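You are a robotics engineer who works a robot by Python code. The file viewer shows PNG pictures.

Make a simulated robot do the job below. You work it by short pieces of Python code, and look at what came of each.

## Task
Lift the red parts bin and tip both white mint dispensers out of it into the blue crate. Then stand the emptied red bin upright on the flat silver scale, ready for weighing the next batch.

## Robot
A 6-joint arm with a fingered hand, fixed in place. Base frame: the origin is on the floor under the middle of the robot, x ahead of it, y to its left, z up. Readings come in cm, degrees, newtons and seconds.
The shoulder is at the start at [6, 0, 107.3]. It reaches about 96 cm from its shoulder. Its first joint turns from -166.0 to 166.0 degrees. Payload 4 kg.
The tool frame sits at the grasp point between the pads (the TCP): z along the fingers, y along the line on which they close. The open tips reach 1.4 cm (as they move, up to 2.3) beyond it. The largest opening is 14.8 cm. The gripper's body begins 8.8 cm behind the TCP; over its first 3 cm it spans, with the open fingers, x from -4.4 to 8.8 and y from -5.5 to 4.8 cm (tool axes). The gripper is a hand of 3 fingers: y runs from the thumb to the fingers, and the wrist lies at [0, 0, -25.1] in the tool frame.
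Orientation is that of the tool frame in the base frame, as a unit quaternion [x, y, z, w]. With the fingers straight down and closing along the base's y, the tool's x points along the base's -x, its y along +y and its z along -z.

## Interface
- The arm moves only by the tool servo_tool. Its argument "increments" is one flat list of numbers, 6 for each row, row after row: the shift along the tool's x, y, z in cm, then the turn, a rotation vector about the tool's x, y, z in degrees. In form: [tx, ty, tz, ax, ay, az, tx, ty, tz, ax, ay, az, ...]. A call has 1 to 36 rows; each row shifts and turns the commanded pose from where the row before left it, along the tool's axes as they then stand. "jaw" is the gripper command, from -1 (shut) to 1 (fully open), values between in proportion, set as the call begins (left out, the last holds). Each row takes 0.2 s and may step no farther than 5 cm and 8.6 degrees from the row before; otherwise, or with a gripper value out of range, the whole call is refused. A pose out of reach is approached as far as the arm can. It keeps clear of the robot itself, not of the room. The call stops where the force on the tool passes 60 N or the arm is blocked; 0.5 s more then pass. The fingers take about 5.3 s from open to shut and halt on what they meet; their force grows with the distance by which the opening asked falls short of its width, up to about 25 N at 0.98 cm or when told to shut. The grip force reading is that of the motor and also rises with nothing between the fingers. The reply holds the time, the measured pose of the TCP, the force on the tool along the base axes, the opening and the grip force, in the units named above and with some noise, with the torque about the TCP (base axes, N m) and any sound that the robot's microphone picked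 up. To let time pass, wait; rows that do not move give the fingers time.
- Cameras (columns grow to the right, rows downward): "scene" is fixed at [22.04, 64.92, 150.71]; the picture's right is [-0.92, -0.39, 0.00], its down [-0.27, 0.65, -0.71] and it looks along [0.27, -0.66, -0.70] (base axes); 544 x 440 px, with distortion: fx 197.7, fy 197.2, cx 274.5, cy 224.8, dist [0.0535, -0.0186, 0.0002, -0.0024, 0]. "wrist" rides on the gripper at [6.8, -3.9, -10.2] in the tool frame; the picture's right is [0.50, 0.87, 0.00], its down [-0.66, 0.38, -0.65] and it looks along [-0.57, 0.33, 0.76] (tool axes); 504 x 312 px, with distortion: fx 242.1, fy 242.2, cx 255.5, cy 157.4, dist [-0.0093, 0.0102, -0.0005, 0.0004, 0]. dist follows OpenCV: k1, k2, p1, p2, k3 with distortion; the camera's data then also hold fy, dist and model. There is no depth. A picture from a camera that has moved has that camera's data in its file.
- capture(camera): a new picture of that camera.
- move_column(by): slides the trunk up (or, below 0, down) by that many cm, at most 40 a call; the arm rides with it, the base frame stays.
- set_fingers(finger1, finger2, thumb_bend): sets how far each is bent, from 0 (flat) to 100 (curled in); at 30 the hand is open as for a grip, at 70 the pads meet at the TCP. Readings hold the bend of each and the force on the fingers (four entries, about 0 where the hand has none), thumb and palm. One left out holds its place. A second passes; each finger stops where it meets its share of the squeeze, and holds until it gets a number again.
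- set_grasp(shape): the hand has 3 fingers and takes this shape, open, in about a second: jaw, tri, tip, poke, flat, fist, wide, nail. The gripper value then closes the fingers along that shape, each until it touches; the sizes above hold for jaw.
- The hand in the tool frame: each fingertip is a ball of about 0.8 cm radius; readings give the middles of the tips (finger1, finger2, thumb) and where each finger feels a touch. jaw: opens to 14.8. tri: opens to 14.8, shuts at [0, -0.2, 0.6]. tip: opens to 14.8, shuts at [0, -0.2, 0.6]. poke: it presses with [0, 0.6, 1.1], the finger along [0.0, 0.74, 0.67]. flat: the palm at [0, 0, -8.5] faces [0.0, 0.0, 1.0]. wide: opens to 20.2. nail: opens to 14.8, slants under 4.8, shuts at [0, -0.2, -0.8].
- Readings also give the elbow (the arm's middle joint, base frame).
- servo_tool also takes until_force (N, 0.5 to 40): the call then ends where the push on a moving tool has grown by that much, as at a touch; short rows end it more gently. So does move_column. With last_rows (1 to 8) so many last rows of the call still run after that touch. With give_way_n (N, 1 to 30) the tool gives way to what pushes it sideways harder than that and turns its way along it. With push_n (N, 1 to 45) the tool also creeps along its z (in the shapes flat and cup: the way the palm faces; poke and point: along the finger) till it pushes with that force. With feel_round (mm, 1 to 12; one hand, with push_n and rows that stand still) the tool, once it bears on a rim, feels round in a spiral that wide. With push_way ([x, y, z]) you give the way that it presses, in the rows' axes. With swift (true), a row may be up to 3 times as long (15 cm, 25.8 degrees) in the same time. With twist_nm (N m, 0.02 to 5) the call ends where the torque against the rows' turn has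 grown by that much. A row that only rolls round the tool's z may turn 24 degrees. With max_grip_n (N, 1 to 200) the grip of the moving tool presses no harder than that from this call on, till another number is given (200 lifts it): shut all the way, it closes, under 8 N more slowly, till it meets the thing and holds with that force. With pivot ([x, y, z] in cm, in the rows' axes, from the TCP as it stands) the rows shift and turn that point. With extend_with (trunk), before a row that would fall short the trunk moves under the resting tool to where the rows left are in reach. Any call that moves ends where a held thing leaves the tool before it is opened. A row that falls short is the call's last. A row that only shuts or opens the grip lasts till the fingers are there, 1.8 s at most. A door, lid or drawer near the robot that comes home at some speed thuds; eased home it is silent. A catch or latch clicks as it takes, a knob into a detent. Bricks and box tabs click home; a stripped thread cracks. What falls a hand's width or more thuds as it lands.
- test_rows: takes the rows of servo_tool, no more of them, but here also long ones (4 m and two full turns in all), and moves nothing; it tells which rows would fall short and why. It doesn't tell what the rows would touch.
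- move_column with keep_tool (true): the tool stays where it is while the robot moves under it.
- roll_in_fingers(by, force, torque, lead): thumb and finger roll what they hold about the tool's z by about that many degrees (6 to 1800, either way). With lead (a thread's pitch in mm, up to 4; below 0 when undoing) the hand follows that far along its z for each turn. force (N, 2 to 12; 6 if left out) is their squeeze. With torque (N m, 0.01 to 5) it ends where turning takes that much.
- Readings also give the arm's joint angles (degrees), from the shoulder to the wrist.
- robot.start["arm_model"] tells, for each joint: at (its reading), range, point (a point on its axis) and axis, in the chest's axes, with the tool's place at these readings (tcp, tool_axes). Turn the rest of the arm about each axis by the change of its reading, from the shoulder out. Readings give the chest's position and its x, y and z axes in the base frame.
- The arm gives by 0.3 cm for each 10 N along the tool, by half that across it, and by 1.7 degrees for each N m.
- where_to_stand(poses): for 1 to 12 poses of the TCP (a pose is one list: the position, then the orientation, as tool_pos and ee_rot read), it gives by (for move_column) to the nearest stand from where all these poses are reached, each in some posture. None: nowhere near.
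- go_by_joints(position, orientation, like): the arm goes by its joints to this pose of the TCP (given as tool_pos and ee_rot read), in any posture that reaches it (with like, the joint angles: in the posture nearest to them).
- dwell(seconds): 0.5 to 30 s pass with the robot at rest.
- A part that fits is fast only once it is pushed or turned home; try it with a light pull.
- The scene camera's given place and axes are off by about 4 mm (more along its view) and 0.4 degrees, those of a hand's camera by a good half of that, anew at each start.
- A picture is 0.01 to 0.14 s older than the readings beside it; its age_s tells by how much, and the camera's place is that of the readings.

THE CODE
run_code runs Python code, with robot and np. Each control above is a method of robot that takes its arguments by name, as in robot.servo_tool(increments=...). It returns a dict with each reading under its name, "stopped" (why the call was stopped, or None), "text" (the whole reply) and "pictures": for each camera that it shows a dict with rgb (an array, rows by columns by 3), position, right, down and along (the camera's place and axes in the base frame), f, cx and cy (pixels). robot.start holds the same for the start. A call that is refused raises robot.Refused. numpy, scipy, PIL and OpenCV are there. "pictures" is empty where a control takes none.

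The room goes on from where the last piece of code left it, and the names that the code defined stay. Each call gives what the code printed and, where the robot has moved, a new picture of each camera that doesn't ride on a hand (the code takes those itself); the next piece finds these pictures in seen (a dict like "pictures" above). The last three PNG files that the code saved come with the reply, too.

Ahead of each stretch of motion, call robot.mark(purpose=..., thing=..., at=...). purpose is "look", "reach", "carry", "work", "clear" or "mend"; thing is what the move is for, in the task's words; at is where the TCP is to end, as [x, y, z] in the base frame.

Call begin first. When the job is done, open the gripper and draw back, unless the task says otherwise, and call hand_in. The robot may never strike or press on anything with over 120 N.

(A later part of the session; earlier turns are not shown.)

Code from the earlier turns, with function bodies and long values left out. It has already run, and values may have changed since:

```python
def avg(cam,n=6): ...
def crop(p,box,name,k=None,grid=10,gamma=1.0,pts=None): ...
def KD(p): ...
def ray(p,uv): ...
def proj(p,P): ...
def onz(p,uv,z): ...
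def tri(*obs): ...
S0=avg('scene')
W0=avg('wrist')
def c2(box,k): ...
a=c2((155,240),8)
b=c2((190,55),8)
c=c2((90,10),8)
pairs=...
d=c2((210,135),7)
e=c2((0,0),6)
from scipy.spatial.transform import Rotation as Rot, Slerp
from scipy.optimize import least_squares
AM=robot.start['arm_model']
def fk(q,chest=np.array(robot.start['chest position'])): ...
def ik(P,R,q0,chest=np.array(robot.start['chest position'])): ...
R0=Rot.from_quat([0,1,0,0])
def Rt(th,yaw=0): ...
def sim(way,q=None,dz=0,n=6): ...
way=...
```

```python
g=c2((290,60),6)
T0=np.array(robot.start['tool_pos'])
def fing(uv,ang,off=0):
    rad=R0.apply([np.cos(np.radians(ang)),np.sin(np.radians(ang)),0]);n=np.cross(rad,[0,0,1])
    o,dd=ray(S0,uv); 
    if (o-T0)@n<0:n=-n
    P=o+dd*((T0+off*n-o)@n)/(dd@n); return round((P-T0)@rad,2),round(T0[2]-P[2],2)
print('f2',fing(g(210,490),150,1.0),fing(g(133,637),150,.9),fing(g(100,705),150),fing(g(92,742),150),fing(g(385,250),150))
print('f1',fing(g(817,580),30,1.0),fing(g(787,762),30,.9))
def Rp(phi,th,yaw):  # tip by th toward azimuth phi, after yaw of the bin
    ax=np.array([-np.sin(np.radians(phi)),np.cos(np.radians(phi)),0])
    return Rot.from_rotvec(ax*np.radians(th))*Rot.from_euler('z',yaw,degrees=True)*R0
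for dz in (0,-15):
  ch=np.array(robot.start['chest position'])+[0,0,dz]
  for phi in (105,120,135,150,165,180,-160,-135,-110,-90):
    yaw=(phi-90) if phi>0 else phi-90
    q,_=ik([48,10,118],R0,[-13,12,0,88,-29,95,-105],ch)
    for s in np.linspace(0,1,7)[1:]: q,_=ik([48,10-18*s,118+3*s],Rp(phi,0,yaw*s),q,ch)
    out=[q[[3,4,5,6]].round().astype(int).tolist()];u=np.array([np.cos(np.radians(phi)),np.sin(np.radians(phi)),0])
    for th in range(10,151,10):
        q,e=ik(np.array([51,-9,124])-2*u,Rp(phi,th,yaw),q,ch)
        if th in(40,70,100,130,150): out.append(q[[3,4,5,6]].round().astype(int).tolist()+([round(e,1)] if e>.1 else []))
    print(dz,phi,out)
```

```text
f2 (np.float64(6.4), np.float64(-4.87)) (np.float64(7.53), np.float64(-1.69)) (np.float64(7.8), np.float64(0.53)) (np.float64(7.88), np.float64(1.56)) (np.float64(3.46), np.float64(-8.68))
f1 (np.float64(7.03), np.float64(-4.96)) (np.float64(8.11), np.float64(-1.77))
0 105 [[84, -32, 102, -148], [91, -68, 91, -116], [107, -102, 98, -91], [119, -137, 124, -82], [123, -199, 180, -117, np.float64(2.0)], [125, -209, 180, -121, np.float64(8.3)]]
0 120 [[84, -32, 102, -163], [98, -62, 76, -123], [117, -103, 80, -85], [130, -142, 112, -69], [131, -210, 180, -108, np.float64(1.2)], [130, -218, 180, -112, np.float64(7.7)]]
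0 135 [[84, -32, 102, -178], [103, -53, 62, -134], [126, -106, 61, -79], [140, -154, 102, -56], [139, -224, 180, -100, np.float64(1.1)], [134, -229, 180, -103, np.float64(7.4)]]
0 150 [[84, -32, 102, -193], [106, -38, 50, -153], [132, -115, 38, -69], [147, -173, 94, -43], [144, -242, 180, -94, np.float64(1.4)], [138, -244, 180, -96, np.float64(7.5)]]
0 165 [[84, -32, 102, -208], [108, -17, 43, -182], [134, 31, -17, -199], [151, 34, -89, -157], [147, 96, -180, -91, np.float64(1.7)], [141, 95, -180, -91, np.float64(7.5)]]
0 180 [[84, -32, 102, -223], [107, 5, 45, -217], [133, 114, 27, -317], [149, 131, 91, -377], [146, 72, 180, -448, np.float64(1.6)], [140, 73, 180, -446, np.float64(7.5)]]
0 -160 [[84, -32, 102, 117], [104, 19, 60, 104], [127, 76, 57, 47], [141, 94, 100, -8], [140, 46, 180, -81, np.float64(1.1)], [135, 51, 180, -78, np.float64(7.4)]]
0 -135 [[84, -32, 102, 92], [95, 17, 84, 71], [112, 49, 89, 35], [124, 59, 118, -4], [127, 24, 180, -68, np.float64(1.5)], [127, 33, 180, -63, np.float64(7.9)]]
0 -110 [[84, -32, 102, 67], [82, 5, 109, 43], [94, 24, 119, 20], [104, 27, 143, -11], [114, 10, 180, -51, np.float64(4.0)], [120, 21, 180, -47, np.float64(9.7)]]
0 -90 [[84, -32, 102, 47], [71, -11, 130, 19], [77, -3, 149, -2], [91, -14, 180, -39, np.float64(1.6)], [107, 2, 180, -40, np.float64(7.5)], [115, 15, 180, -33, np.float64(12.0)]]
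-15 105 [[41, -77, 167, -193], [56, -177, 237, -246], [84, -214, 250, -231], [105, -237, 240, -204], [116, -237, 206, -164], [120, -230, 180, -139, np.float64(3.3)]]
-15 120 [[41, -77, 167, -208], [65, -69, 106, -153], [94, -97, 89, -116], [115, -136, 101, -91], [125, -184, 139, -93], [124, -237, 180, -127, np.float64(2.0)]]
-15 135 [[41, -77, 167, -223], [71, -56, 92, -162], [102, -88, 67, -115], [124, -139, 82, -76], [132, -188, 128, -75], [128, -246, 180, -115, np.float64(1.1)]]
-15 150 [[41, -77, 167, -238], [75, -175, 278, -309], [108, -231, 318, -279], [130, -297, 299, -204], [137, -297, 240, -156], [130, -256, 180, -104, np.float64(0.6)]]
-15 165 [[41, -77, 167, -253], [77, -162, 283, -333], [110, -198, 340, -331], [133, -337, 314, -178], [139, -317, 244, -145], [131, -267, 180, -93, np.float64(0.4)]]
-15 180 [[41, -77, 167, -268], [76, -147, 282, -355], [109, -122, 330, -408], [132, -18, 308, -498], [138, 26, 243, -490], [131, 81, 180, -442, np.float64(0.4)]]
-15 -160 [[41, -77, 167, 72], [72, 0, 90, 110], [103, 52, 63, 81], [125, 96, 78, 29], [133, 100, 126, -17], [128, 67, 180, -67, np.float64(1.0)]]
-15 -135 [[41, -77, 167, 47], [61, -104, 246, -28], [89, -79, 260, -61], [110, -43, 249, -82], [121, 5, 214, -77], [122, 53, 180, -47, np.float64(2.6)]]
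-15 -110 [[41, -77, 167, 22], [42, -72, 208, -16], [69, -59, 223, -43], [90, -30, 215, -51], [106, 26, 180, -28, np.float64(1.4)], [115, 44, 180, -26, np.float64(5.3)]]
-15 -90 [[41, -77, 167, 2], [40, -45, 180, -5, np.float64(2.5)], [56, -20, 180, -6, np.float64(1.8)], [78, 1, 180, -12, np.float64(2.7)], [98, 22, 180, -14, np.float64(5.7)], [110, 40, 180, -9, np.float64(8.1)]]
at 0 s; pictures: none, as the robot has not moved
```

```python
print('ribs',[onz(W0,b(*q),91)[:2].round(1).tolist() for q in [(445,138),(355,297),(272,443),(200,577)]])
for nm,uv in (('green',(291.3,120)),('white',(259.5,107.5)),('clear',(246.5,120))):
    o,dd=ray(S0,uv); print(nm,[(o+dd*(y-o[1])/dd[1]).round(0).tolist() for y in(-30,-40,-50)])
AL=30
Gp=np.array([-0.2,-7.75,6.5]);GR=Rot.from_euler('y',-AL,degrees=True)*R0
def Rb(yaw,th): return Rot.from_euler('z',yaw,degrees=True)*Rot.from_euler('y',th,degrees=True)
def toolpose(P,yaw,th,ref=(0,0,0)):
    R=Rb(yaw,th); return np.array(P,float)+R.apply(Gp-np.array(ref)),R*GR
LIP=(11,0,7)
for dz in (0,-8):
  for yw in (-105,-120,-135):
    print('dz',dz,'yaw',yw)
    way=[toolpose([43,48,103],0,0),toolpose([43,48,91],0,0),toolpose([43,46,103],0,0),toolpose([50,20,111],-60,0),toolpose([52,3,111],yw,0)]
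    way+=[toolpose([52,-7,z],yw,th,LIP) for th,z in((30,111),(60,106),(90,102),(110,104),(130,108),(145,113))]
    way+=[toolpose([52,-7,106],yw,60,LIP),toolpose([50,10,111],-100,0),toolpose([47,24,93.4],-90,0)]
    sim(way,dz=dz,n=4)
```

```text
.5] [-59.  21.   0.  97. -50.  59. -28.] err 0.00 elbow [ 15.  15. 143.] wrist [ 30.  40. 131.]
[42.8 40.2 97.5] [-59.  30.   0. 107. -58.  42.  -5.] err 0.00 elbow [ 18.  20. 139.] wrist [ 30.  40. 119.]
[ 42.8  38.2 109.5] [-58.  19.   0. 101. -49.  57. -27.] err 0.00 elbow [ 15.  14. 143.] wrist [ 30.  38. 131.]
[ 43.2  16.3 117.5] [-41.  10.   0.  99. -59.  96. -10.] err 0.00 elbow [ 14.   7. 145.] wrist [ 37.  27. 139.]
[ 45.4   7.  117.5] [-21.  21.   0.  82. -63. 126.   8.] err 0.00 elbow [ 23.   6. 142.] wrist [ 52.  18. 139.]
[ 50.3   5.5 116.2] [ -7.  14.   0.  88. -28.  92.  10.] err 0.00 elbow [ 19.   2. 144.] wrist [ 50.   6. 141.]
[ 48.3   2.1 115.4] [ 14.   5.   0. 109.  13.  73. -19.] err 0.00 elbow [ 13.  -2. 146.] wrist [ 42.  -9. 137.]
[ 45.5  -2.7 113.2] [ 37.  11.   0. 124.  38.  88. -69.] err 0.00 elbow [ 15.  -7. 145.] wrist [ 35. -21. 126.]
[ 43.6  -6.  114.7] [ 47.  20.   0. 127.  34. 111. -94.] err 0.00 elbow [ 17. -12. 143.] wrist [ 31. -27. 119.]
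[ 41.9  -9.  116.9] [  52.   29.    0.  127.   21.  138. -120.] err 0.00 elbow [ 20. -18. 140.] wrist [ 30. -30. 113.]
[ 40.8 -10.8 119.8] [  53.   34.    0.  128.  -13.  180. -160.] err 0.28 elbow [ 21. -20. 138.] wrist [ 29. -30. 109.]
[ 48.3   2.1 115.4] [  14.    5.    0.  109. -127.  287. -158.] err 0.00 elbow [ 13.  -2. 146.] wrist [ 42.  -9. 137.]
[ 42.4  11.5 117.5] [ -32.   16.    0.   90. -163.  243.  -97.] err 0.00 elbow [ 18.   8. 144.] wrist [ 45.  24. 139.]
[39.2 24.2 99.9] [ -48.   31.    0.  100. -175.  272.  -96.] err 0.00 elbow [ 22.  17. 139.] wrist [ 39.  37. 122.]
dz 0 yaw -135
[ 42.8  40.2 109.5] [-59.  21.   0.  97. -50.  59. -28.] err 0.00 elbow [ 15.  15. 143.] wrist [ 30.  40. 131.]
[42.8 40.2 97.5] [-59.  30.   0. 107. -58.  42.  -5.] err 0.00 elbow [ 18.  20. 139.] wrist [ 30.  40. 119.]
[ 42.8  38.2 109.5] [-58.  19.   0. 101. -49.  57. -27.] err 0.00 elbow [ 15.  14. 143.] wrist [ 30.  38. 131.]
[ 43.2  16.3 117.5] [-41.  10.   0.  99. -59.  96. -10.] err 0.00 elbow [ 14.   7. 145.] wrist [ 37.  27. 139.]
[ 46.7   8.6 117.5] [-20.  27.   0.  73. -65. 138.  11.] err 0.00 elbow [ 26.   7. 141.] wrist [ 56.  17. 139.]
[ 53.6   5.5 116.2] [ -7.  19.   0.  81. -29.  95.  23.] err 0.00 elbow [ 22.   2. 143.] wrist [ 54.   6. 141.]
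[ 50.8   2.7 115.4] [ 10.   4.   0. 110.  15.  61.   3.] err 0.00 elbow [ 12.  -1. 146.] wrist [ 42.  -6. 137.]
[ 46.9  -1.2 113.2] [ 33.   4.   0. 133.  57.  71. -60.] err 0.00 elbow [ 11.  -4. 146.] wrist [ 32. -17. 126.]
[ 44.1  -3.9 114.7] [ 46.  12.   0. 140.  55.  98. -92.] err 0.00 elbow [ 14.  -9. 145.] wrist [ 27. -21. 119.]
[ 41.7  -6.3 116.9] [  53.   23.    0.  143.   40.  127. -121.] err 0.00 elbow [ 17. -15. 142.] wrist [ 24. -24. 113.]
[ 40.2  -7.8 119.8] [  53.   29.    0.  144.   19.  156. -149.] err 0.00 elbow [ 20. -18. 140.] wrist [ 24. -24. 109.]
[ 50.8   2.7 115.4] [ 10.   4.   0. 110.  15.  61.   3.] err 0.00 elbow [ 12.  -1. 146.] wrist [ 42.  -6. 137.]
[ 42.4  11.5 117.5] [-32.  16.   0.  90. -61. 117.   5.] err 0.00 elbow [ 18.   8. 144.] wrist [ 45.  24. 139.]
[39.2 24.2 99.9] [-48.  31.   0. 100. -46.  88.  32.] err 0.00 elbow [ 22.  17. 139.] wrist [ 39.  37. 122.]
dz -8 yaw -105
[ 42.8  40.2 109.5] [-59.  18.   0.  86. -49.  73. -41.] err 0.00 elbow [ 14.  14. 135.] wrist [ 30.  40. 131.]
[42.8 40.2 97.5] [-59.  24.   0. 101. -51.  53. -21.] err 0.00 elbow [ 16.  16. 134.] wrist [ 30.  40. 119.]
[ 42.8  38.2 109.5] [-58.  16.   0.  90. -49.  71. -40.] err 0.00 elbow [ 14.  12. 136.] wrist [ 30.  38. 131.]
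[ 43.2  16.3 117.5] [-41.   9.   0.  85. -66. 113. -25.] err 0.00 elbow [ 13.   6. 137.] wrist [ 37.  27. 139.]
[ 44.6   5.2 117.5] [-23.  15.   0.  76. -75. 135. -16.] err 0.00 elbow [ 19.   5. 136.] wrist [ 48.  17. 139.]
[ 47.1   4.6 116.2] [ -6.   9.   0.  80. -35. 110. -14.] err 0.00 elbow [ 16.   1. 137.] wrist [ 47.   5. 141.]
[ 46.1   0.8 115.4] [ 17.   5.   0.  94.  -1. 101. -37.] err 0.00 elbow [ 13.  -2. 138.] wrist [ 43. -11. 137.]
[ 44.6  -4.5 113.2] [ 38.  13.   0. 105.  15. 115. -73.] err 0.00 elbow [ 16.  -8. 137.] wrist [ 39. -25. 126.]
[ 43.6  -8.2 114.7] [ 46.  21.   0. 106.  10. 137. -96.] err 0.00 elbow [ 18. -13. 135.] wrist [ 37. -32. 119.]
[ 42.7 -11.6 116.9] [  50.   28.    0.  107.  -19.  180. -137.] err 0.45 elbow [ 20. -16. 132.] wrist [ 36. -35. 113.]
[ 42.2 -13.6 119.8] [  51.   25.    0.  113.   -9.  180. -134.] err 4.63 elbow [ 19. -16. 133.] wrist [ 33. -34. 112.]
[ 46.1   0.8 115.4] [ 17.   5.   0.  94.  -1. 101. -37.] err 0.00 elbow [ 13.  -2. 138.] wrist [ 43. -11. 137.]
[ 42.4  11.5 117.5] [-32.  15.   0.  76. -76. 139. -15.] err 0.00 elbow [ 18.   7. 136.] wrist [ 45.  24. 139.]
[39.2 24.2 99.9] [-48.  26.   0.  93. -52. 103.  22.] err 0.00 elbow [ 20.  15. 133.] wrist [ 39.  37. 122.]
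dz -8 yaw -120
[ 42.8  40.2 109.5] [-59.  18.   0.  86. -49.  73. -41.] err 0.00 elbow [ 14.  14. 135.] wrist [ 30.  40. 131.]
[42.8 40.2 97.5] [-59.  24.   0. 101. -51.  53. -21.] err 0.00 elbow [ 16.  16. 134.] wrist [ 30.  40. 119.]
[ 42.8  38.2 109.5] [-58.  16.   0.  90. -49.  71. -40.] err 0.00 elbow [ 14.  12. 136.] wrist [ 30.  38. 131.]
[ 43.2  16.3 117.5] [-41.   9.   0.  85. -66. 113. -25.] err 0.00 elbow [ 13.   6. 137.] wrist [ 37.  27. 139.]
[ 45.4   7.  117.5] [-21.  22.   0.  66. -85. 153. -18.] err 0.00 elbow [ 23.   7. 134.] wrist [ 52.  18. 139.]
[ 50.3   5.5 116.2] [ -7.  15.   0.  73. -37. 112.   0.] err 0.00 elbow [ 19.   2. 136.] wrist [ 50.   6. 141.]
[ 48.3   2.1 115.4] [ 14.   3.   0.  96.   4.  88. -16.] err 0.00 elbow [ 12.  -1. 138.] wrist [ 42.  -9. 137.]
[ 45.5  -2.7 113.2] [ 37.   5.   0. 115.  31.  97. -59.] err 0.00 elbow [ 12.  -4. 138.] wrist [ 35. -21. 126.]
[ 43.6  -6.  114.7] [ 47.  11.   0. 120.  31. 118. -84.] err 0.00 elbow [ 14.  -8. 137.] wrist [ 31. -27. 119.]
[ 41.9  -9.  116.9] [  52.   19.    0.  123.   20.  145. -111.] err 0.00 elbow [ 16. -13. 135.] wrist [ 30. -30. 113.]
[ 40.8 -10.8 119.8] [  53.   21.    0.  126.   -5.  180. -144.] err 1.16 elbow [ 17. -14. 134.] wrist [ 29. -30. 110.]
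[ 48.3   2.1 115.4] [ 14.   3.   0.  96.   4.  88. -16.] err 0.00 elbow [ 12.  -1. 138.] wrist [ 42.  -9. 137.]
[ 42.4  11.5 117.5] [-32.  15.   0.  76. -76. 139. -15.] err 0.00 elbow [ 18.   7. 136.] wrist [ 45.  24. 139.]
[39.2 24.2 99.9] [-48.  26.   0.  93. -52. 103.  22.] err 0.00 elbow [ 20.  15. 133.] wrist [ 39.  37. 122.]
dz -8 yaw -135
[ 42.8  40.2 109.5] [-59.  18.   0.  86. -49.  73. -41.] err 0.00 elbow [ 14.  14. 135.] wrist [ 30.  40. 131.]
[42.8 40.2 97.5] [-59.  24.   0. 101. -51.  53. -21.] err 0.00 elbow [ 16.  16. 134.] wrist [ 30.  40. 119.]
[ 42.8  38.2 109.5] [-58.  16.   0.  90. -49.  71. -40.] err 0.00 elbow [ 14.  12. 136.] wrist [ 30.  38. 131.]
[ 43.2  16.3 117.5] [-41.   9.   0.  85. -66. 113. -25.] err 0.00 elbow [ 13.   6. 137.] wrist [ 37.  27. 139.]
[ 46.7   8.6 117.5] [ -20.   27.    0.   59. -105.  180.  -30.] err 0.70 elbow [ 26.   7. 133.] wrist [ 55.  17. 139.]
[ 53.6   5.5 116.2] [  -7.   20.    0.   65. -141.  243.  -89.] err 0.00 elbow [ 23.   2. 135.] wrist [ 54.   6. 141.]
[ 50.8   2.7 115.4] [  10.    2.    0.   97. -132.  283. -131.] err 0.00 elbow [ 11.  -1. 138.] wrist [ 42.  -6. 137.]
[ 46.9  -1.2 113.2] [  33.   -3.    0.  124.  -90.  283. -181.] err 0.00 elbow [  7.  -1. 139.] wrist [ 32. -17. 126.]
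[ 44.1  -3.9 114.7] [  46.    2.    0.  133.  -67.  259. -193.] err 0.00 elbow [  9.  -4. 138.] wrist [ 27. -21. 119.]
[ 41.7  -6.3 116.9] [  53.   10.    0.  139.  -45.  232. -192.] err 0.00 elbow [ 12.  -8. 137.] wrist [ 24. -24. 113.]
[ 40.2  -7.8 119.8] [  53.   15.    0.  141.  -19.  204. -176.] err 0.00 elbow [ 14. -11. 136.] wrist [ 24. -24. 109.]
[ 50.8   2.7 115.4] [  10.    2.    0.   97. -132.  283. -131.] err 0.00 elbow [ 11.  -1. 138.] wrist [ 42.  -6. 137.]
[ 42.4  11.5 117.5] [ -32.   15.    0.   76. -150.  221.  -89.] err 0.00 elbow [ 18.   7. 136.] wrist [ 45.  24. 139.]
[39.2 24.2 99.9] [ -48.   26.    0.   93. -168.  257.  -94.] err 0.00 elbow [ 20.  15. 133.] wrist [ 39.  37. 122.]
at 0 s; pictures: none, as the robot has not moved
```

```python
print('ribs',[onz(W0,b(*q),91)[:2].round(1).tolist() for q in [(445,138),(355,297),(272,443),(200,577)]])
for nm,uv in (('green',(291.3,120)),('white',(259.5,107.5)),('clear',(246.5,120))):
    o,dd=ray(S0,uv); print(nm,[(o+dd*(y-o[1])/dd[1]).round(0).tolist() for y in(-30,-40,-50)])
last=robot.start
def cur(): return np.array(last['tool_pos'],float),Rot.from_quat(last['ee_rot'])
def rows_of(poses,start=None):
    p,r=start or cur();out=[]
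    for P,R in poses:
        out+=list(r.inv().apply(np.array(P)-p))+list((r.inv()*R).as_rotvec(degrees=True));p,r=np.array(P),R
    return [float(x) for x in out]
def sample(fn,v=3.5,w=6.,ramp=3,N=400):
    # fn(s)->(P,R), s in 0..1; rows with eased speed
    ss=np.linspace(0,1,N+1);ps=[fn(s) for s in ss]
    c=np.r_[0,np.cumsum([max(np.linalg.norm(b_[0]-a_[0])/v,np.degrees((a_[1].inv()*b_[1]).magnitude())/w,1e-9) for a_,b_ in zip(ps,ps[1:])])]
    n=1
    while True:
        wt=np.array([min(1,(i+.7)/ramp,(n-i-.3)/ramp) for i in range(n)])
        if wt.sum()>=c[-1]: break
        n+=1
    return [fn(float(np.interp(x,c,ss))) for x in np.cumsum(wt)/wt.sum()*c[-1]]
def line(P,R,via=None):
    p,r=cur();sl=Slerp([0,1],Rot.concatenate([r,R]));P=np.array(P,float)
    if via is None: return lambda s:(p+(P-p)*s,sl(min(s,1)))
    return lambda s:((1-s)**2*p+2*s*(1-s)*np.array(via)+s*s*P,sl(min(s,1)))
def show(r):
    print({k:r[k] for k in r if k in('stopped','t','tool_pos','ee_rot','wrist_force','wrist_torque','width','grip_force','bend','finger forces','fingertips','joint angles') or k not in robot.start})
def run(poses,**kw):
    global last
    last=robot.servo_tool(increments=rows_of(poses),**kw);show(last);return last
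G=np.array([42.8,40.25,98.7]);PRE=G-GR.apply([0,0,12])+[0,1.2,0]
ps=sample(line(PRE,GR,via=PRE-GR.apply([0,0,10])))
print(len(ps),robot.test_rows(increments=rows_of(ps))['text'])
robot.mark(purpose='reach',thing='red parts bin',at=G.tolist())
run(ps,jaw=-0.19)
W1=avg('wrist',4)
crop(W1,(0,0,504,312),'a.png',k=2,grid=20,gamma=.8,pts=[[31.84,40.88,103],[31.93,55.18,103],[54,41.15,103],[54.2,54.9,103],[54.07,41.4,97.9],[54.07,54.5,97.9],[32,41.1,91]])
```

```text
ribs [[33.9, 40.8], [39.6, 40.7], [45.4, 40.7], [51.3, 40.8]]
green [[53.0, -30.0, 120.0], [57.0, -40.0, 117.0], [60.0, -50.0, 114.0]]
white [[69.0, -30.0, 124.0], [74.0, -40.0, 121.0], [79.0, -50.0, 118.0]]
clear [[77.0, -30.0, 117.0], [83.0, -40.0, 114.0], [88.0, -50.0, 110.0]]
12 every row is in reach
fingertips at the last pose, as now bent (base frame): [[31.0, 45.5, 105.2], [43.3, 45.6, 112.3], [37.1, 33.3, 108.7]]
{'stopped': None, 't': 3.6, 'tool_pos': [36.87, 41.43, 109.22], 'ee_rot': [0.002, 0.967, 0.001, 0.256], 'wrist_force': [0.0, 0.0, -0.4], 'wrist_torque': [-0.01, 0.02, 0.01], 'width': 6.11, 'grip_force': 0.0, 'bend': [54.0, 54.0, 53.0], 'finger forces': [0.1, 0.0, 0.0, 0.1, 0.1, 0.0], 'fingertips': [[3.3, 1.87, 0.63], [-3.3, 1.83, 0.62], [-0.08, -3.82, 0.71]], 'joint angles': [-65.9, 19.0, 0.0, 100.6, -51.2, 61.7, -21.1], "joints allow a turn about the tool's z of": [190.0, -150.0]}
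at 4 s; pictures: scene, a.png
```

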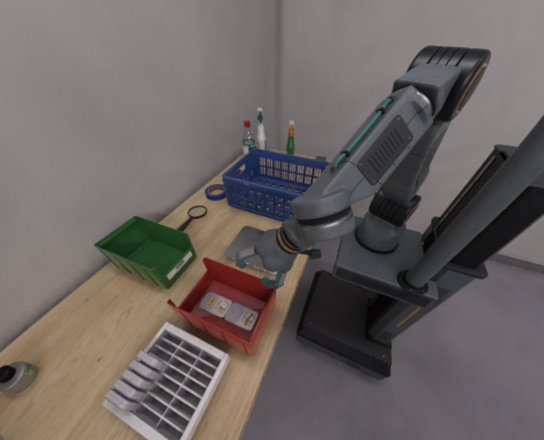

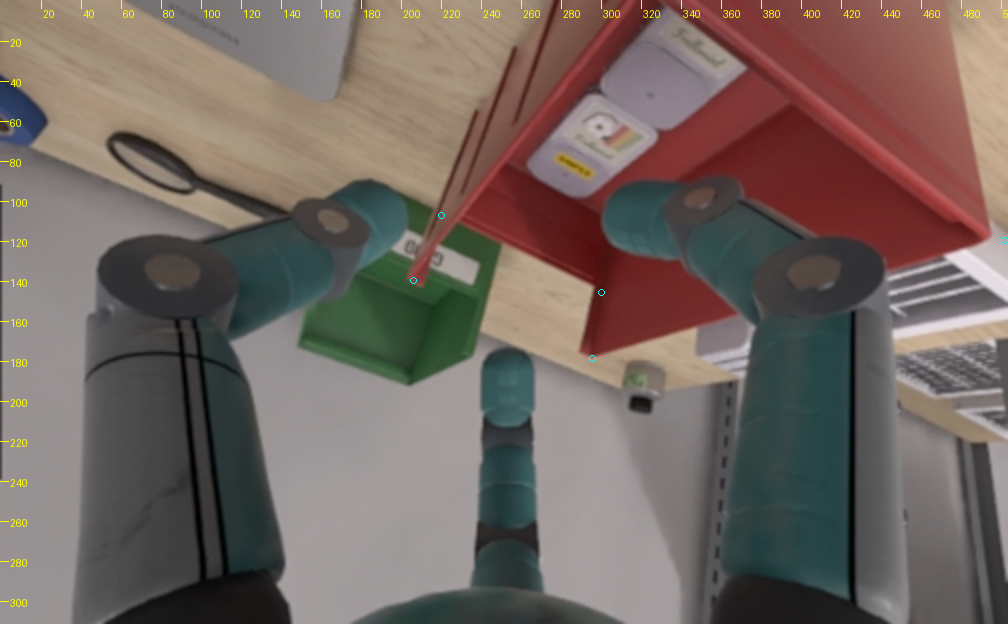

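```python
crop(W1,(190,0,380,190),'a.png',k=6,gamma=.75)
crop(W1,(320,0,504,150),'b.png',k=6,gamma=.75)
S1=avg('scene',4)
crop(S1,(190,200,330,340),'c.png',k=8,gamma=.75)
print(W1['position'])
```

```text
[ 25.92  37.49 114.73]
at 4 s; pictures: a.png, b.png, c.png
```

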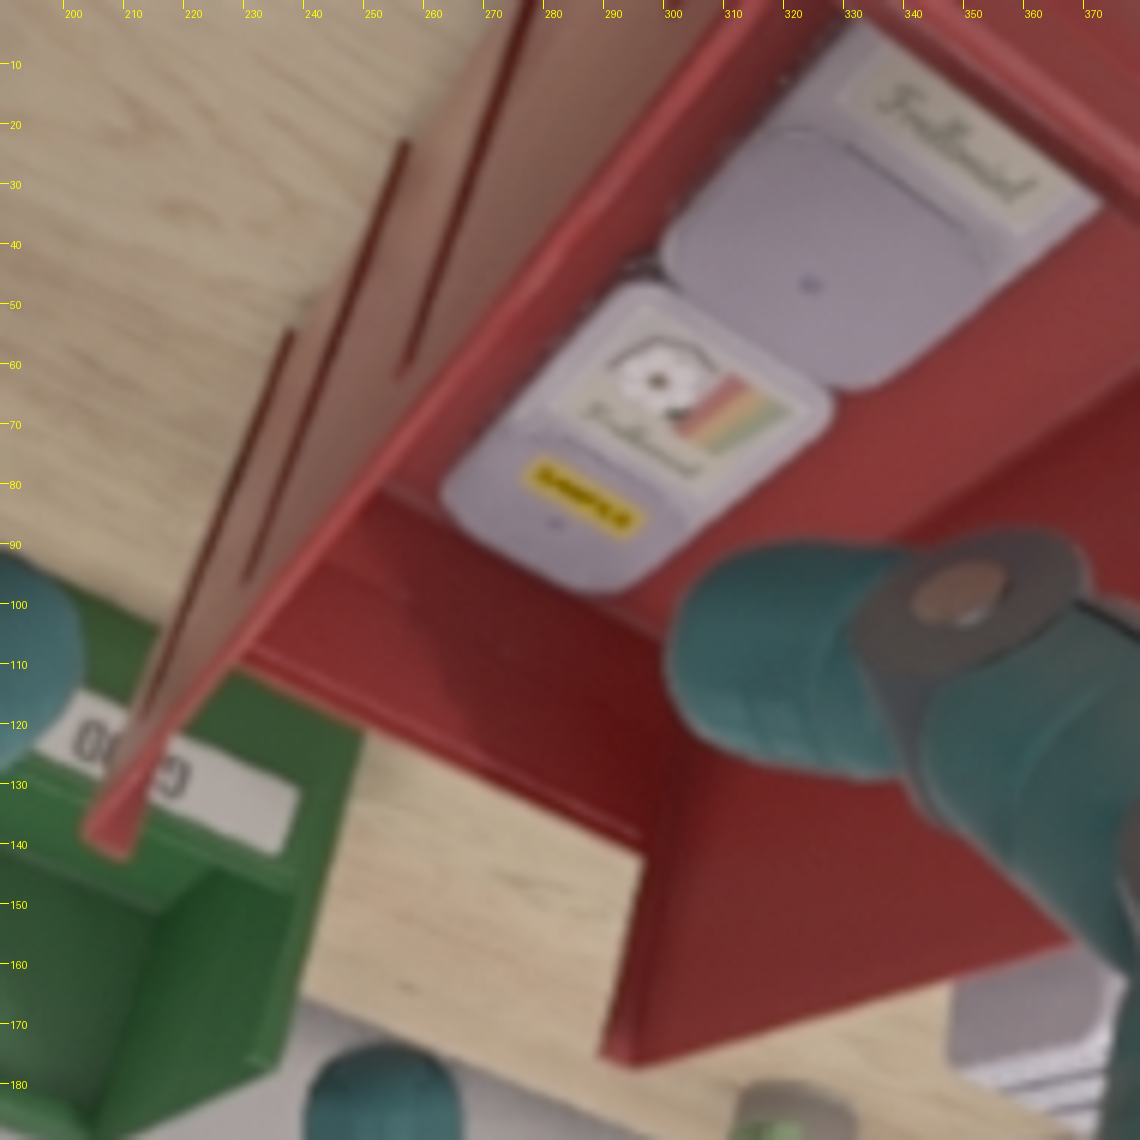

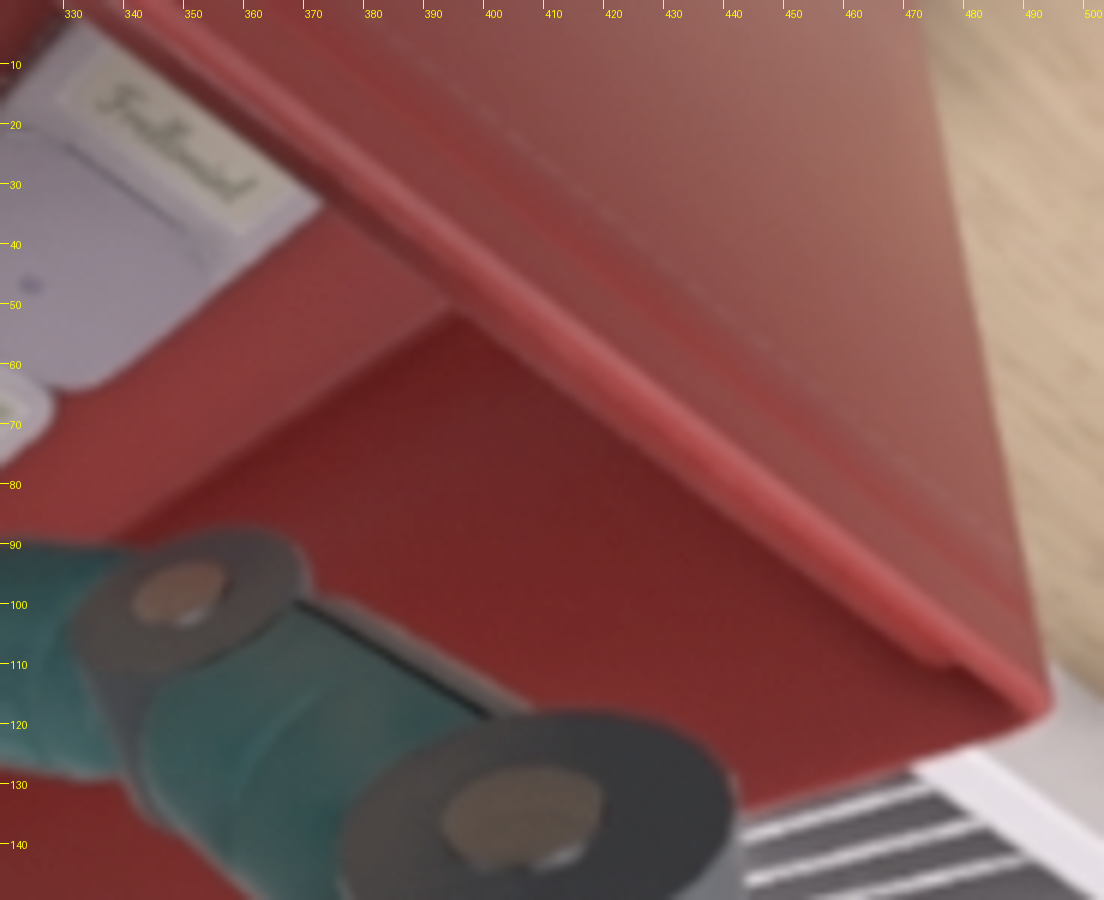

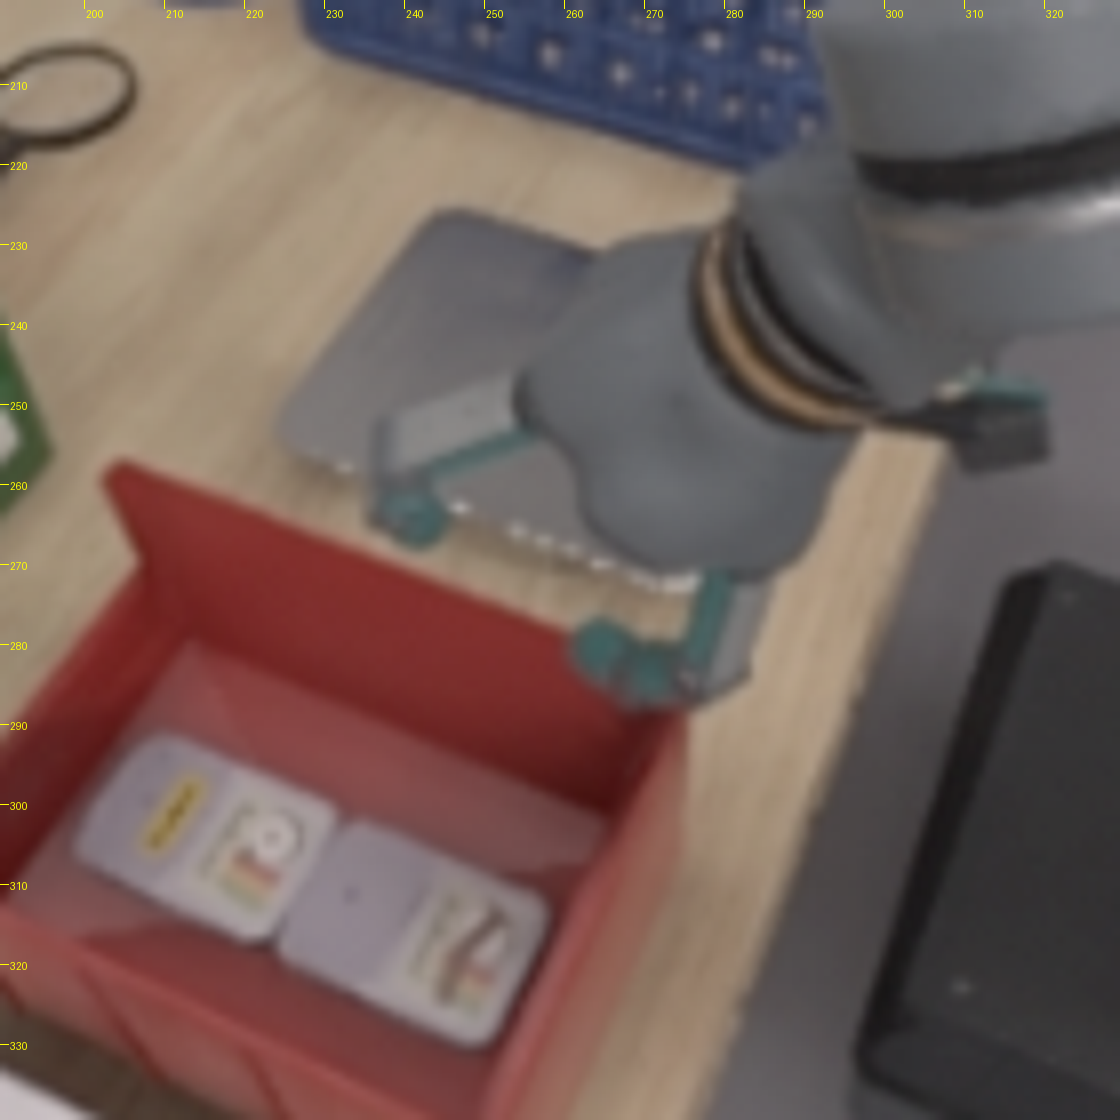

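```python
h=c2((190,0),6);h2=c2((320,0),6)
ex={'dot':h(811,286),'yellow':h(583,497),'white':h(658,381),'front tip -y':h(108,850),'front tip +y':h(622,1062),'lip +y':h(644,858),'back top +y':h2(1048,706)}
for k,v in ex.items():
    print(k,*tri((S0,pairs[k][0]),(W0,pairs[k][1]),(W1,v)),*tri((W0,pairs[k][1]),(W1,v)))
print('rib',tri((W0,b(272,443)),(W1,h(405,140))),tri((W0,b(200,577)),(W1,h(290,328))))
for z in(102.6,103,103.4):
    print(z,[onz(W1,h(*q),z)[:2].round(2).tolist() for q in[(750,10),(545,265),(400,440),(250,635)]],[onz(W0,b(*q),z)[:2].round(2).tolist() for q in[(460,285),(340,485),(235,660)]],[onz(S0,a(*q),z)[:2].round(2).tolist() for q in[(960,355),(690,250),(440,150)]])
print('scale corner',tri((W0,c(668,957)),(W1,(164.5,49.5))))
p,r=cur()
for t in last['fingertips']: P=p+r.apply(t);print(P.round(2),proj(W1,P).round(1),proj(S1,P).round(1))
```

```text
dot [42.01 47.89 92.78] [0.16, 0.04, 0.13] [41.85 47.72 93.17] [0.03, 0.03]
yellow [49.52 47.85 92.72] [0.09, 0.07, 0.03] [49.69 47.9  92.58] [0.0, 0.0]
white [45.77 47.17 92.63] [0.09, 0.04, 0.05] [45.74 47.12 92.74] [0.0, 0.0]
front tip -y [ 53.94  41.17 103.44] [0.23, 0.27, 0.33] [ 55.02  41.46 102.68] [0.04, 0.04]
front tip +y [ 54.59  54.83 102.75] [0.06, 0.2, 0.16] [ 54.93  55.05 102.52] [0.15, 0.15]
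lip +y [54.28 53.98 97.61] [0.13, 0.16, 0.11] [54.59 54.22 97.27] [0.09, 0.09]
back top +y [ 32.04  55.16 102.63] [0.28, 0.07, 0.21] [ 32.18  55.15 102.63] [0.07, 0.07]
rib (array([44.93, 40.63, 91.85]), [0.08, 0.08]) (array([51.14, 40.74, 91.22]), [0.02, 0.02])
102.6 [[33.14, 41.03], [36.36, 41.02], [39.65, 40.97], [45.05, 41.02]] [[32.66, 40.95], [39.04, 40.91], [45.5, 40.87]] [[32.2, 40.59], [42.44, 40.51], [52.99, 40.28]]
103 [[32.9, 40.92], [36.02, 40.91], [39.2, 40.86], [44.42, 40.91]] [[32.49, 40.87], [38.81, 40.83], [45.21, 40.79]] [[32.12, 40.79], [42.27, 40.72], [52.73, 40.48]]
103.4 [[32.66, 40.8], [35.67, 40.79], [38.74, 40.74], [43.79, 40.79]] [[32.32, 40.78], [38.58, 40.75], [44.92, 40.71]] [[32.04, 40.99], [42.1, 40.92], [52.48, 40.69]]
scale corner (array([58.03, 31.42, 90.78]), [0.22, 0.22])
[ 34.32  43.31 107.05] [321.7 105. ] [262.1 281.1]
[ 40.05  43.25 110.32] [254.9 183.5] [240.  265.5]
[ 37.28  37.61 108.63] [189.6 105.7] [261.  255.7]
at 4 s; pictures: none, as the robot has not moved
```

```python
G=np.array([42.4,40.2,98.5])
robot.mark(purpose='reach',thing='red parts bin',at=G.tolist())
ps=sample(line(G,GR,via=G-GR.apply([0,0,1.0])+[0,1.3,0]),v=1.6)
run(ps,until_force=6)
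W2=avg('wrist',3)
crop(W2,(0,0,504,312),'a.png',k=2,grid=20,gamma=.8)
```

```text
{'stopped': None, 't': 9.0, 'tool_pos': [42.42, 40.4, 98.47], 'ee_rot': [-0.004, 0.965, -0.002, 0.261], 'wrist_force': [1.2, 0.0, 1.2], 'wrist_torque': [-0.02, 0.03, -0.01], 'width': 6.1, 'grip_force': 0.1, 'bend': [54.0, 54.0, 53.0], 'finger forces': [0.4, 0.0, 0.1, 0.0, 0.0, 0.1], 'fingertips': [[3.3, 1.87, 0.63], [-3.3, 1.83, 0.62], [-0.08, -3.82, 0.71]], 'touch': [[3.34, 1.2, 0.66], None, None], 'joint angles': [-59.4, 28.7, 0.0, 106.8, -57.1, 43.3, -6.8], "joints allow a turn about the tool's z of": [180.0, -160.0]}
at 9 s; pictures: scene, a.png
```

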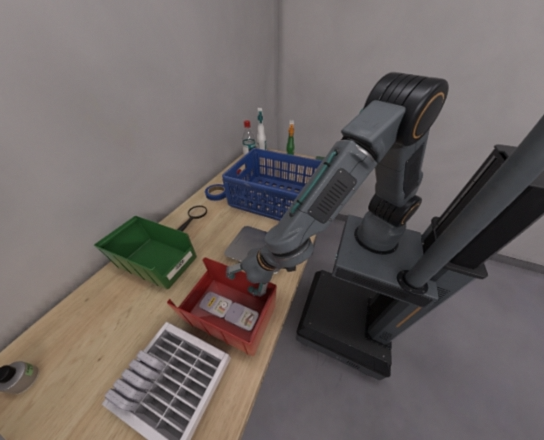

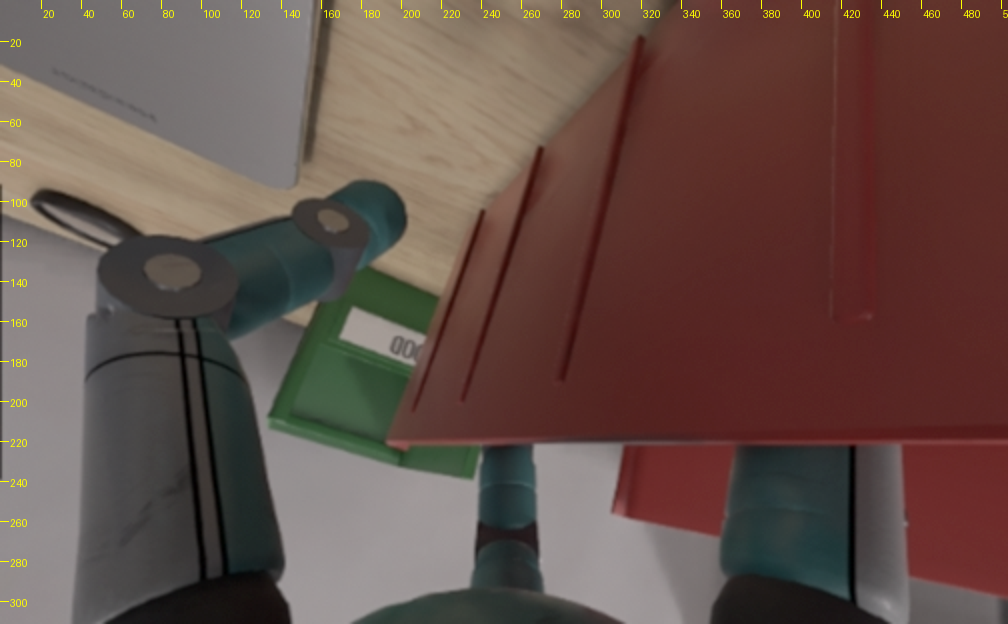

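```python
robot.mark(purpose='reach',thing='red parts bin',at=G.tolist())
last=robot.set_fingers(thumb_bend=88);show(last)
W3=avg('wrist',3)
crop(W3,(0,0,504,312),'a.png',k=2,grid=20,gamma=.8)
```

```text
{'stopped': None, 't': 10.6, 'tool_pos': [42.42, 40.19, 98.45], 'ee_rot': [-0.003, 0.965, -0.002, 0.261], 'wrist_force': [0.6, -1.5, 0.0], 'mean force': [0.08, -0.01, 0.01], 'wrist_torque': [-0.01, 0.03, -0.12], 'width': 2.25, 'grip_force': 14.6, 'bend': [52.0, 52.0, 90.0], 'finger forces': [8.3, 6.2, 0.1, 0.0, 14.8, 0.0], 'fingertips': [[3.33, 2.52, 0.66], [-3.3, 2.53, 0.62], [0.04, 1.1, -0.69]], 'touch': [[3.26, 2.08, 0.64], [-3.33, 1.97, 0.59], [0.05, 1.56, -0.57]], 'joint angles': [-59.4, 28.7, 0.0, 106.9, -57.0, 43.3, -6.6]}
at 11 s; pictures: scene, a.png
```

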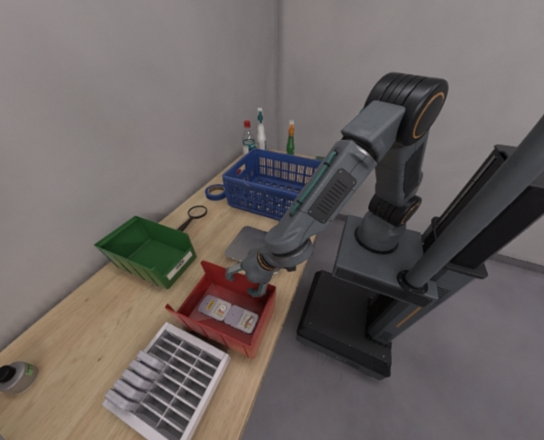

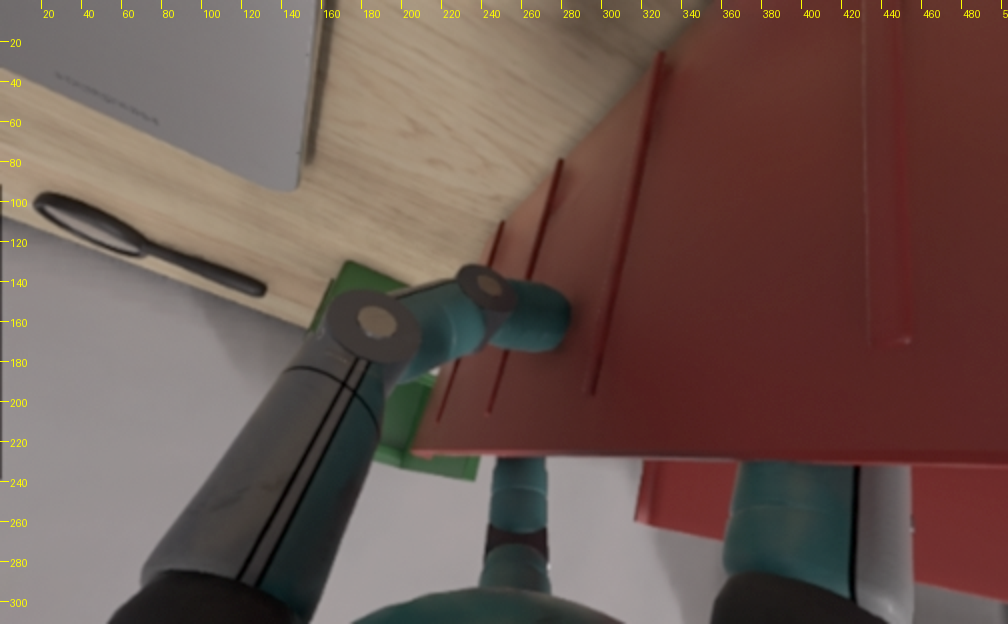

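```python
p_g,r_g=cur()
robot.mark(purpose='carry',thing='red parts bin',at=[42.4,37.5,110.0])
ps=sample(line([42.4,37.5,110],r_g,via=[42.4,40.0,105]),v=2.0)
run(ps)
W4=avg('wrist',3);S4=avg('scene',3)
crop(W4,(0,0,504,312),'a.png',k=2,grid=20,gamma=.8)
crop(S4,(130,170,330,370),'b.png',k=5,grid=20,gamma=.8)
```

```text
{'stopped': None, 't': 13.0, 'tool_pos': [42.5, 37.5, 110.09], 'ee_rot': [-0.005, 0.965, 0.0, 0.262], 'wrist_force': [0.2, -0.3, -3.7], 'wrist_torque': [-0.29, -0.03, 0.03], 'width': 2.19, 'grip_force': 14.0, 'bend': [53.0, 51.0, 91.0], 'finger forces': [5.4, 8.8, 0.0, 0.0, 13.7, 0.0], 'fingertips': [[3.3, 2.19, 0.6], [-3.16, 3.06, 0.59], [-0.05, 1.09, -0.52]], 'touch': [[4.11, 1.57, -6.98], [-3.29, 2.49, 0.59], [0.21, 1.7, -0.25]], 'joint angles': [-57.5, 17.1, 0.0, 102.0, -49.7, 57.1, -27.9], "joints allow a turn about the tool's z of": [200.0, -140.0]}
at 13 s; pictures: scene, a.png, b.png
```

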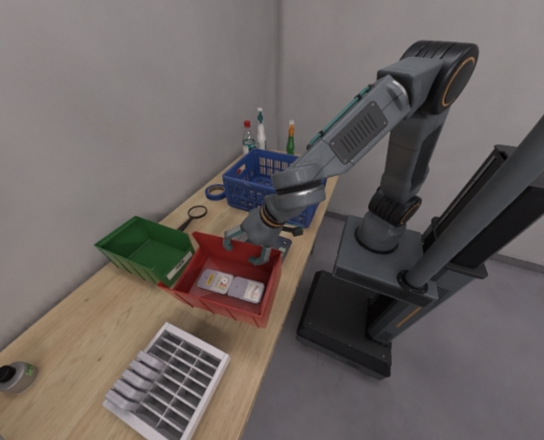

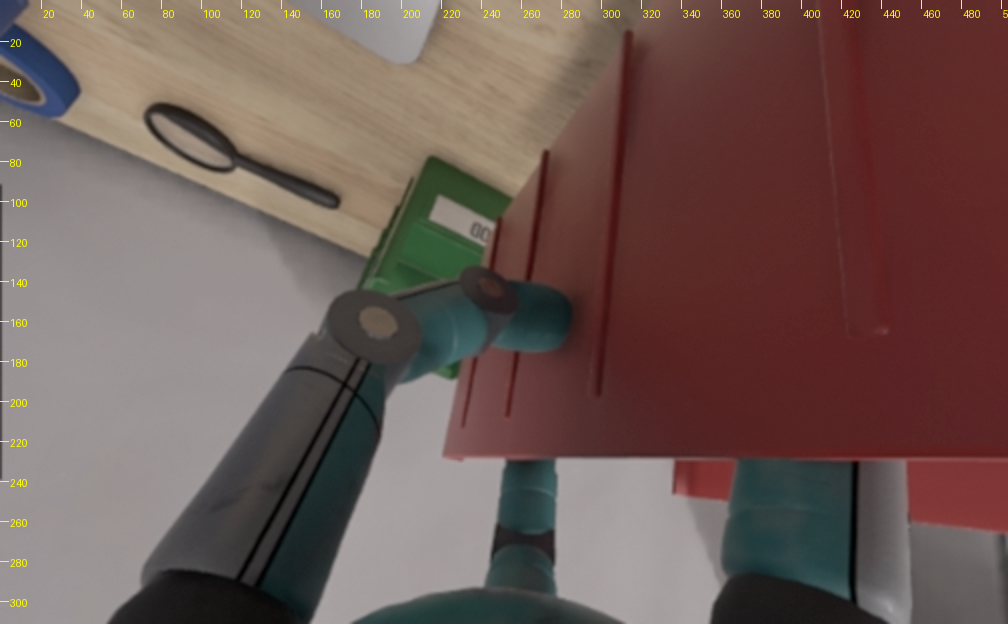

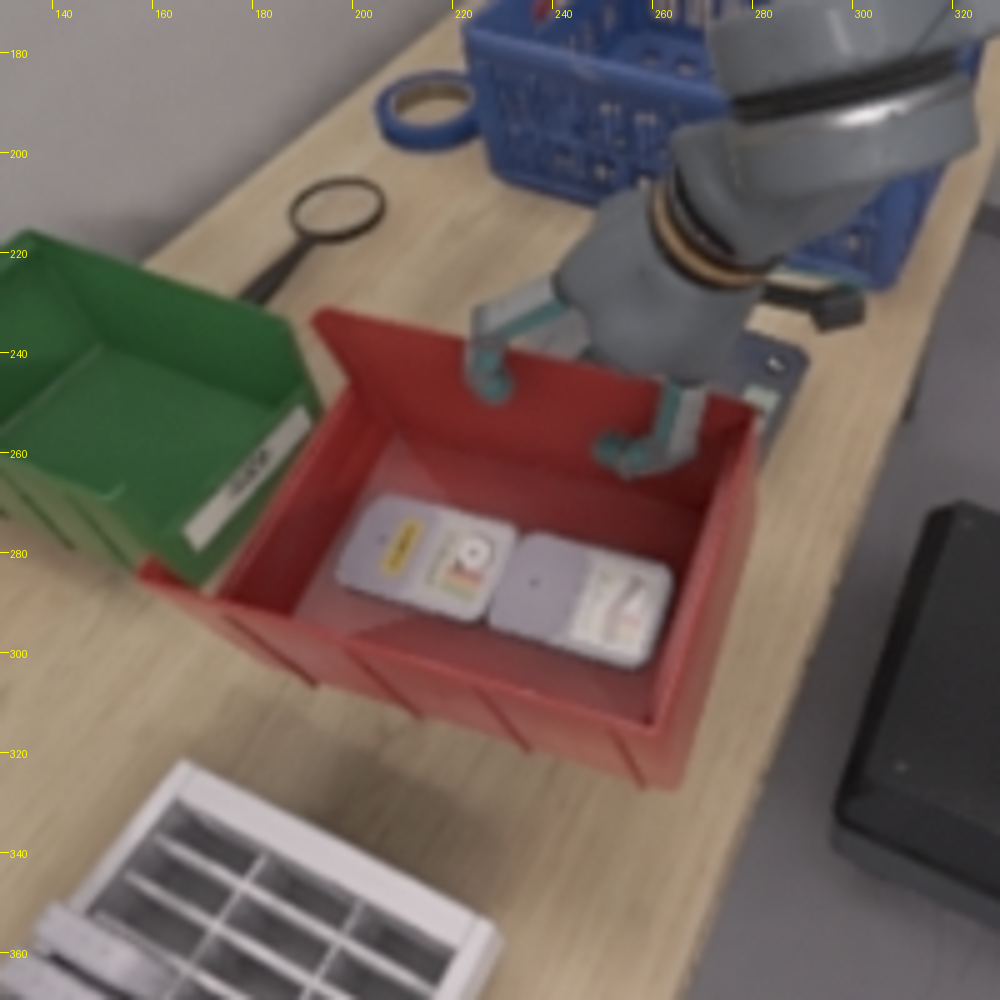

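```python
w2=c2((0,0),2);s5=c2((130,170),5)
B0=np.array([43.2,48,90.8])
def ony(p,uv,y): o,dd=ray(p,uv);return o+dd*(y-o[1])/dd[1]
feat2=[(641,37),(541,147),(483,210),(562,381),(463,401),(414,412),(388,443),(613,513),(870,317)]
print(tri((W1,h(405,140)),(W2,w2(541,147))),tri((W1,h(290,328)),(W2,w2(483,210))),tri((W1,h(400,378)),(W2,w2(562,381))),tri((W1,h(244,588)),(W2,w2(463,401))),tri((W1,h(82,835)),(W2,w2(388,443))),tri((W1,h(600,1058)),(W2,w2(613,513))))
print([ony(W2,w2(*q),40.8).round(2).tolist() for q in feat2])
print('scale corner',tri((W1,(164.5,49.5)),(W2,w2(290,188))),tri((W4,w2(405,64)),(W2,w2(290,188))),tri((W0,c(680,957)),(W2,w2(290,188))))
```

```text
(array([45.7 , 40.86, 90.92]), [0.03, 0.03]) (array([51.42, 40.82, 90.95]), [0.03, 0.03]) (array([ 40.17,  40.95, 101.17]), [0.1, 0.1]) (array([ 46.19,  40.96, 101.08]), [0.08, 0.08]) (array([ 55.51,  41.01, 102.38]), [0.08, 0.08]) (array([ 55.75,  54.77, 102.33]), [0.04, 0.04])
[[39.76, 40.8, 91.1], [45.45, 40.8, 91.12], [51.22, 40.8, 91.06], [39.71, 40.8, 101.26], [45.45, 40.8, 101.2], [51.18, 40.8, 101.19], [54.06, 40.8, 102.45], [37.4, 40.8, 103.52], [34.0, 40.8, 101.3]]
scale corner (array([57.36, 31.84, 91.41]), [0.09, 0.09]) (array([58.56, 31.65, 90.8 ]), [0.08, 0.08]) (array([57.3 , 31.76, 91.38]), [0.18, 0.18])
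at 13 s; pictures: none, as the robot has not moved
```

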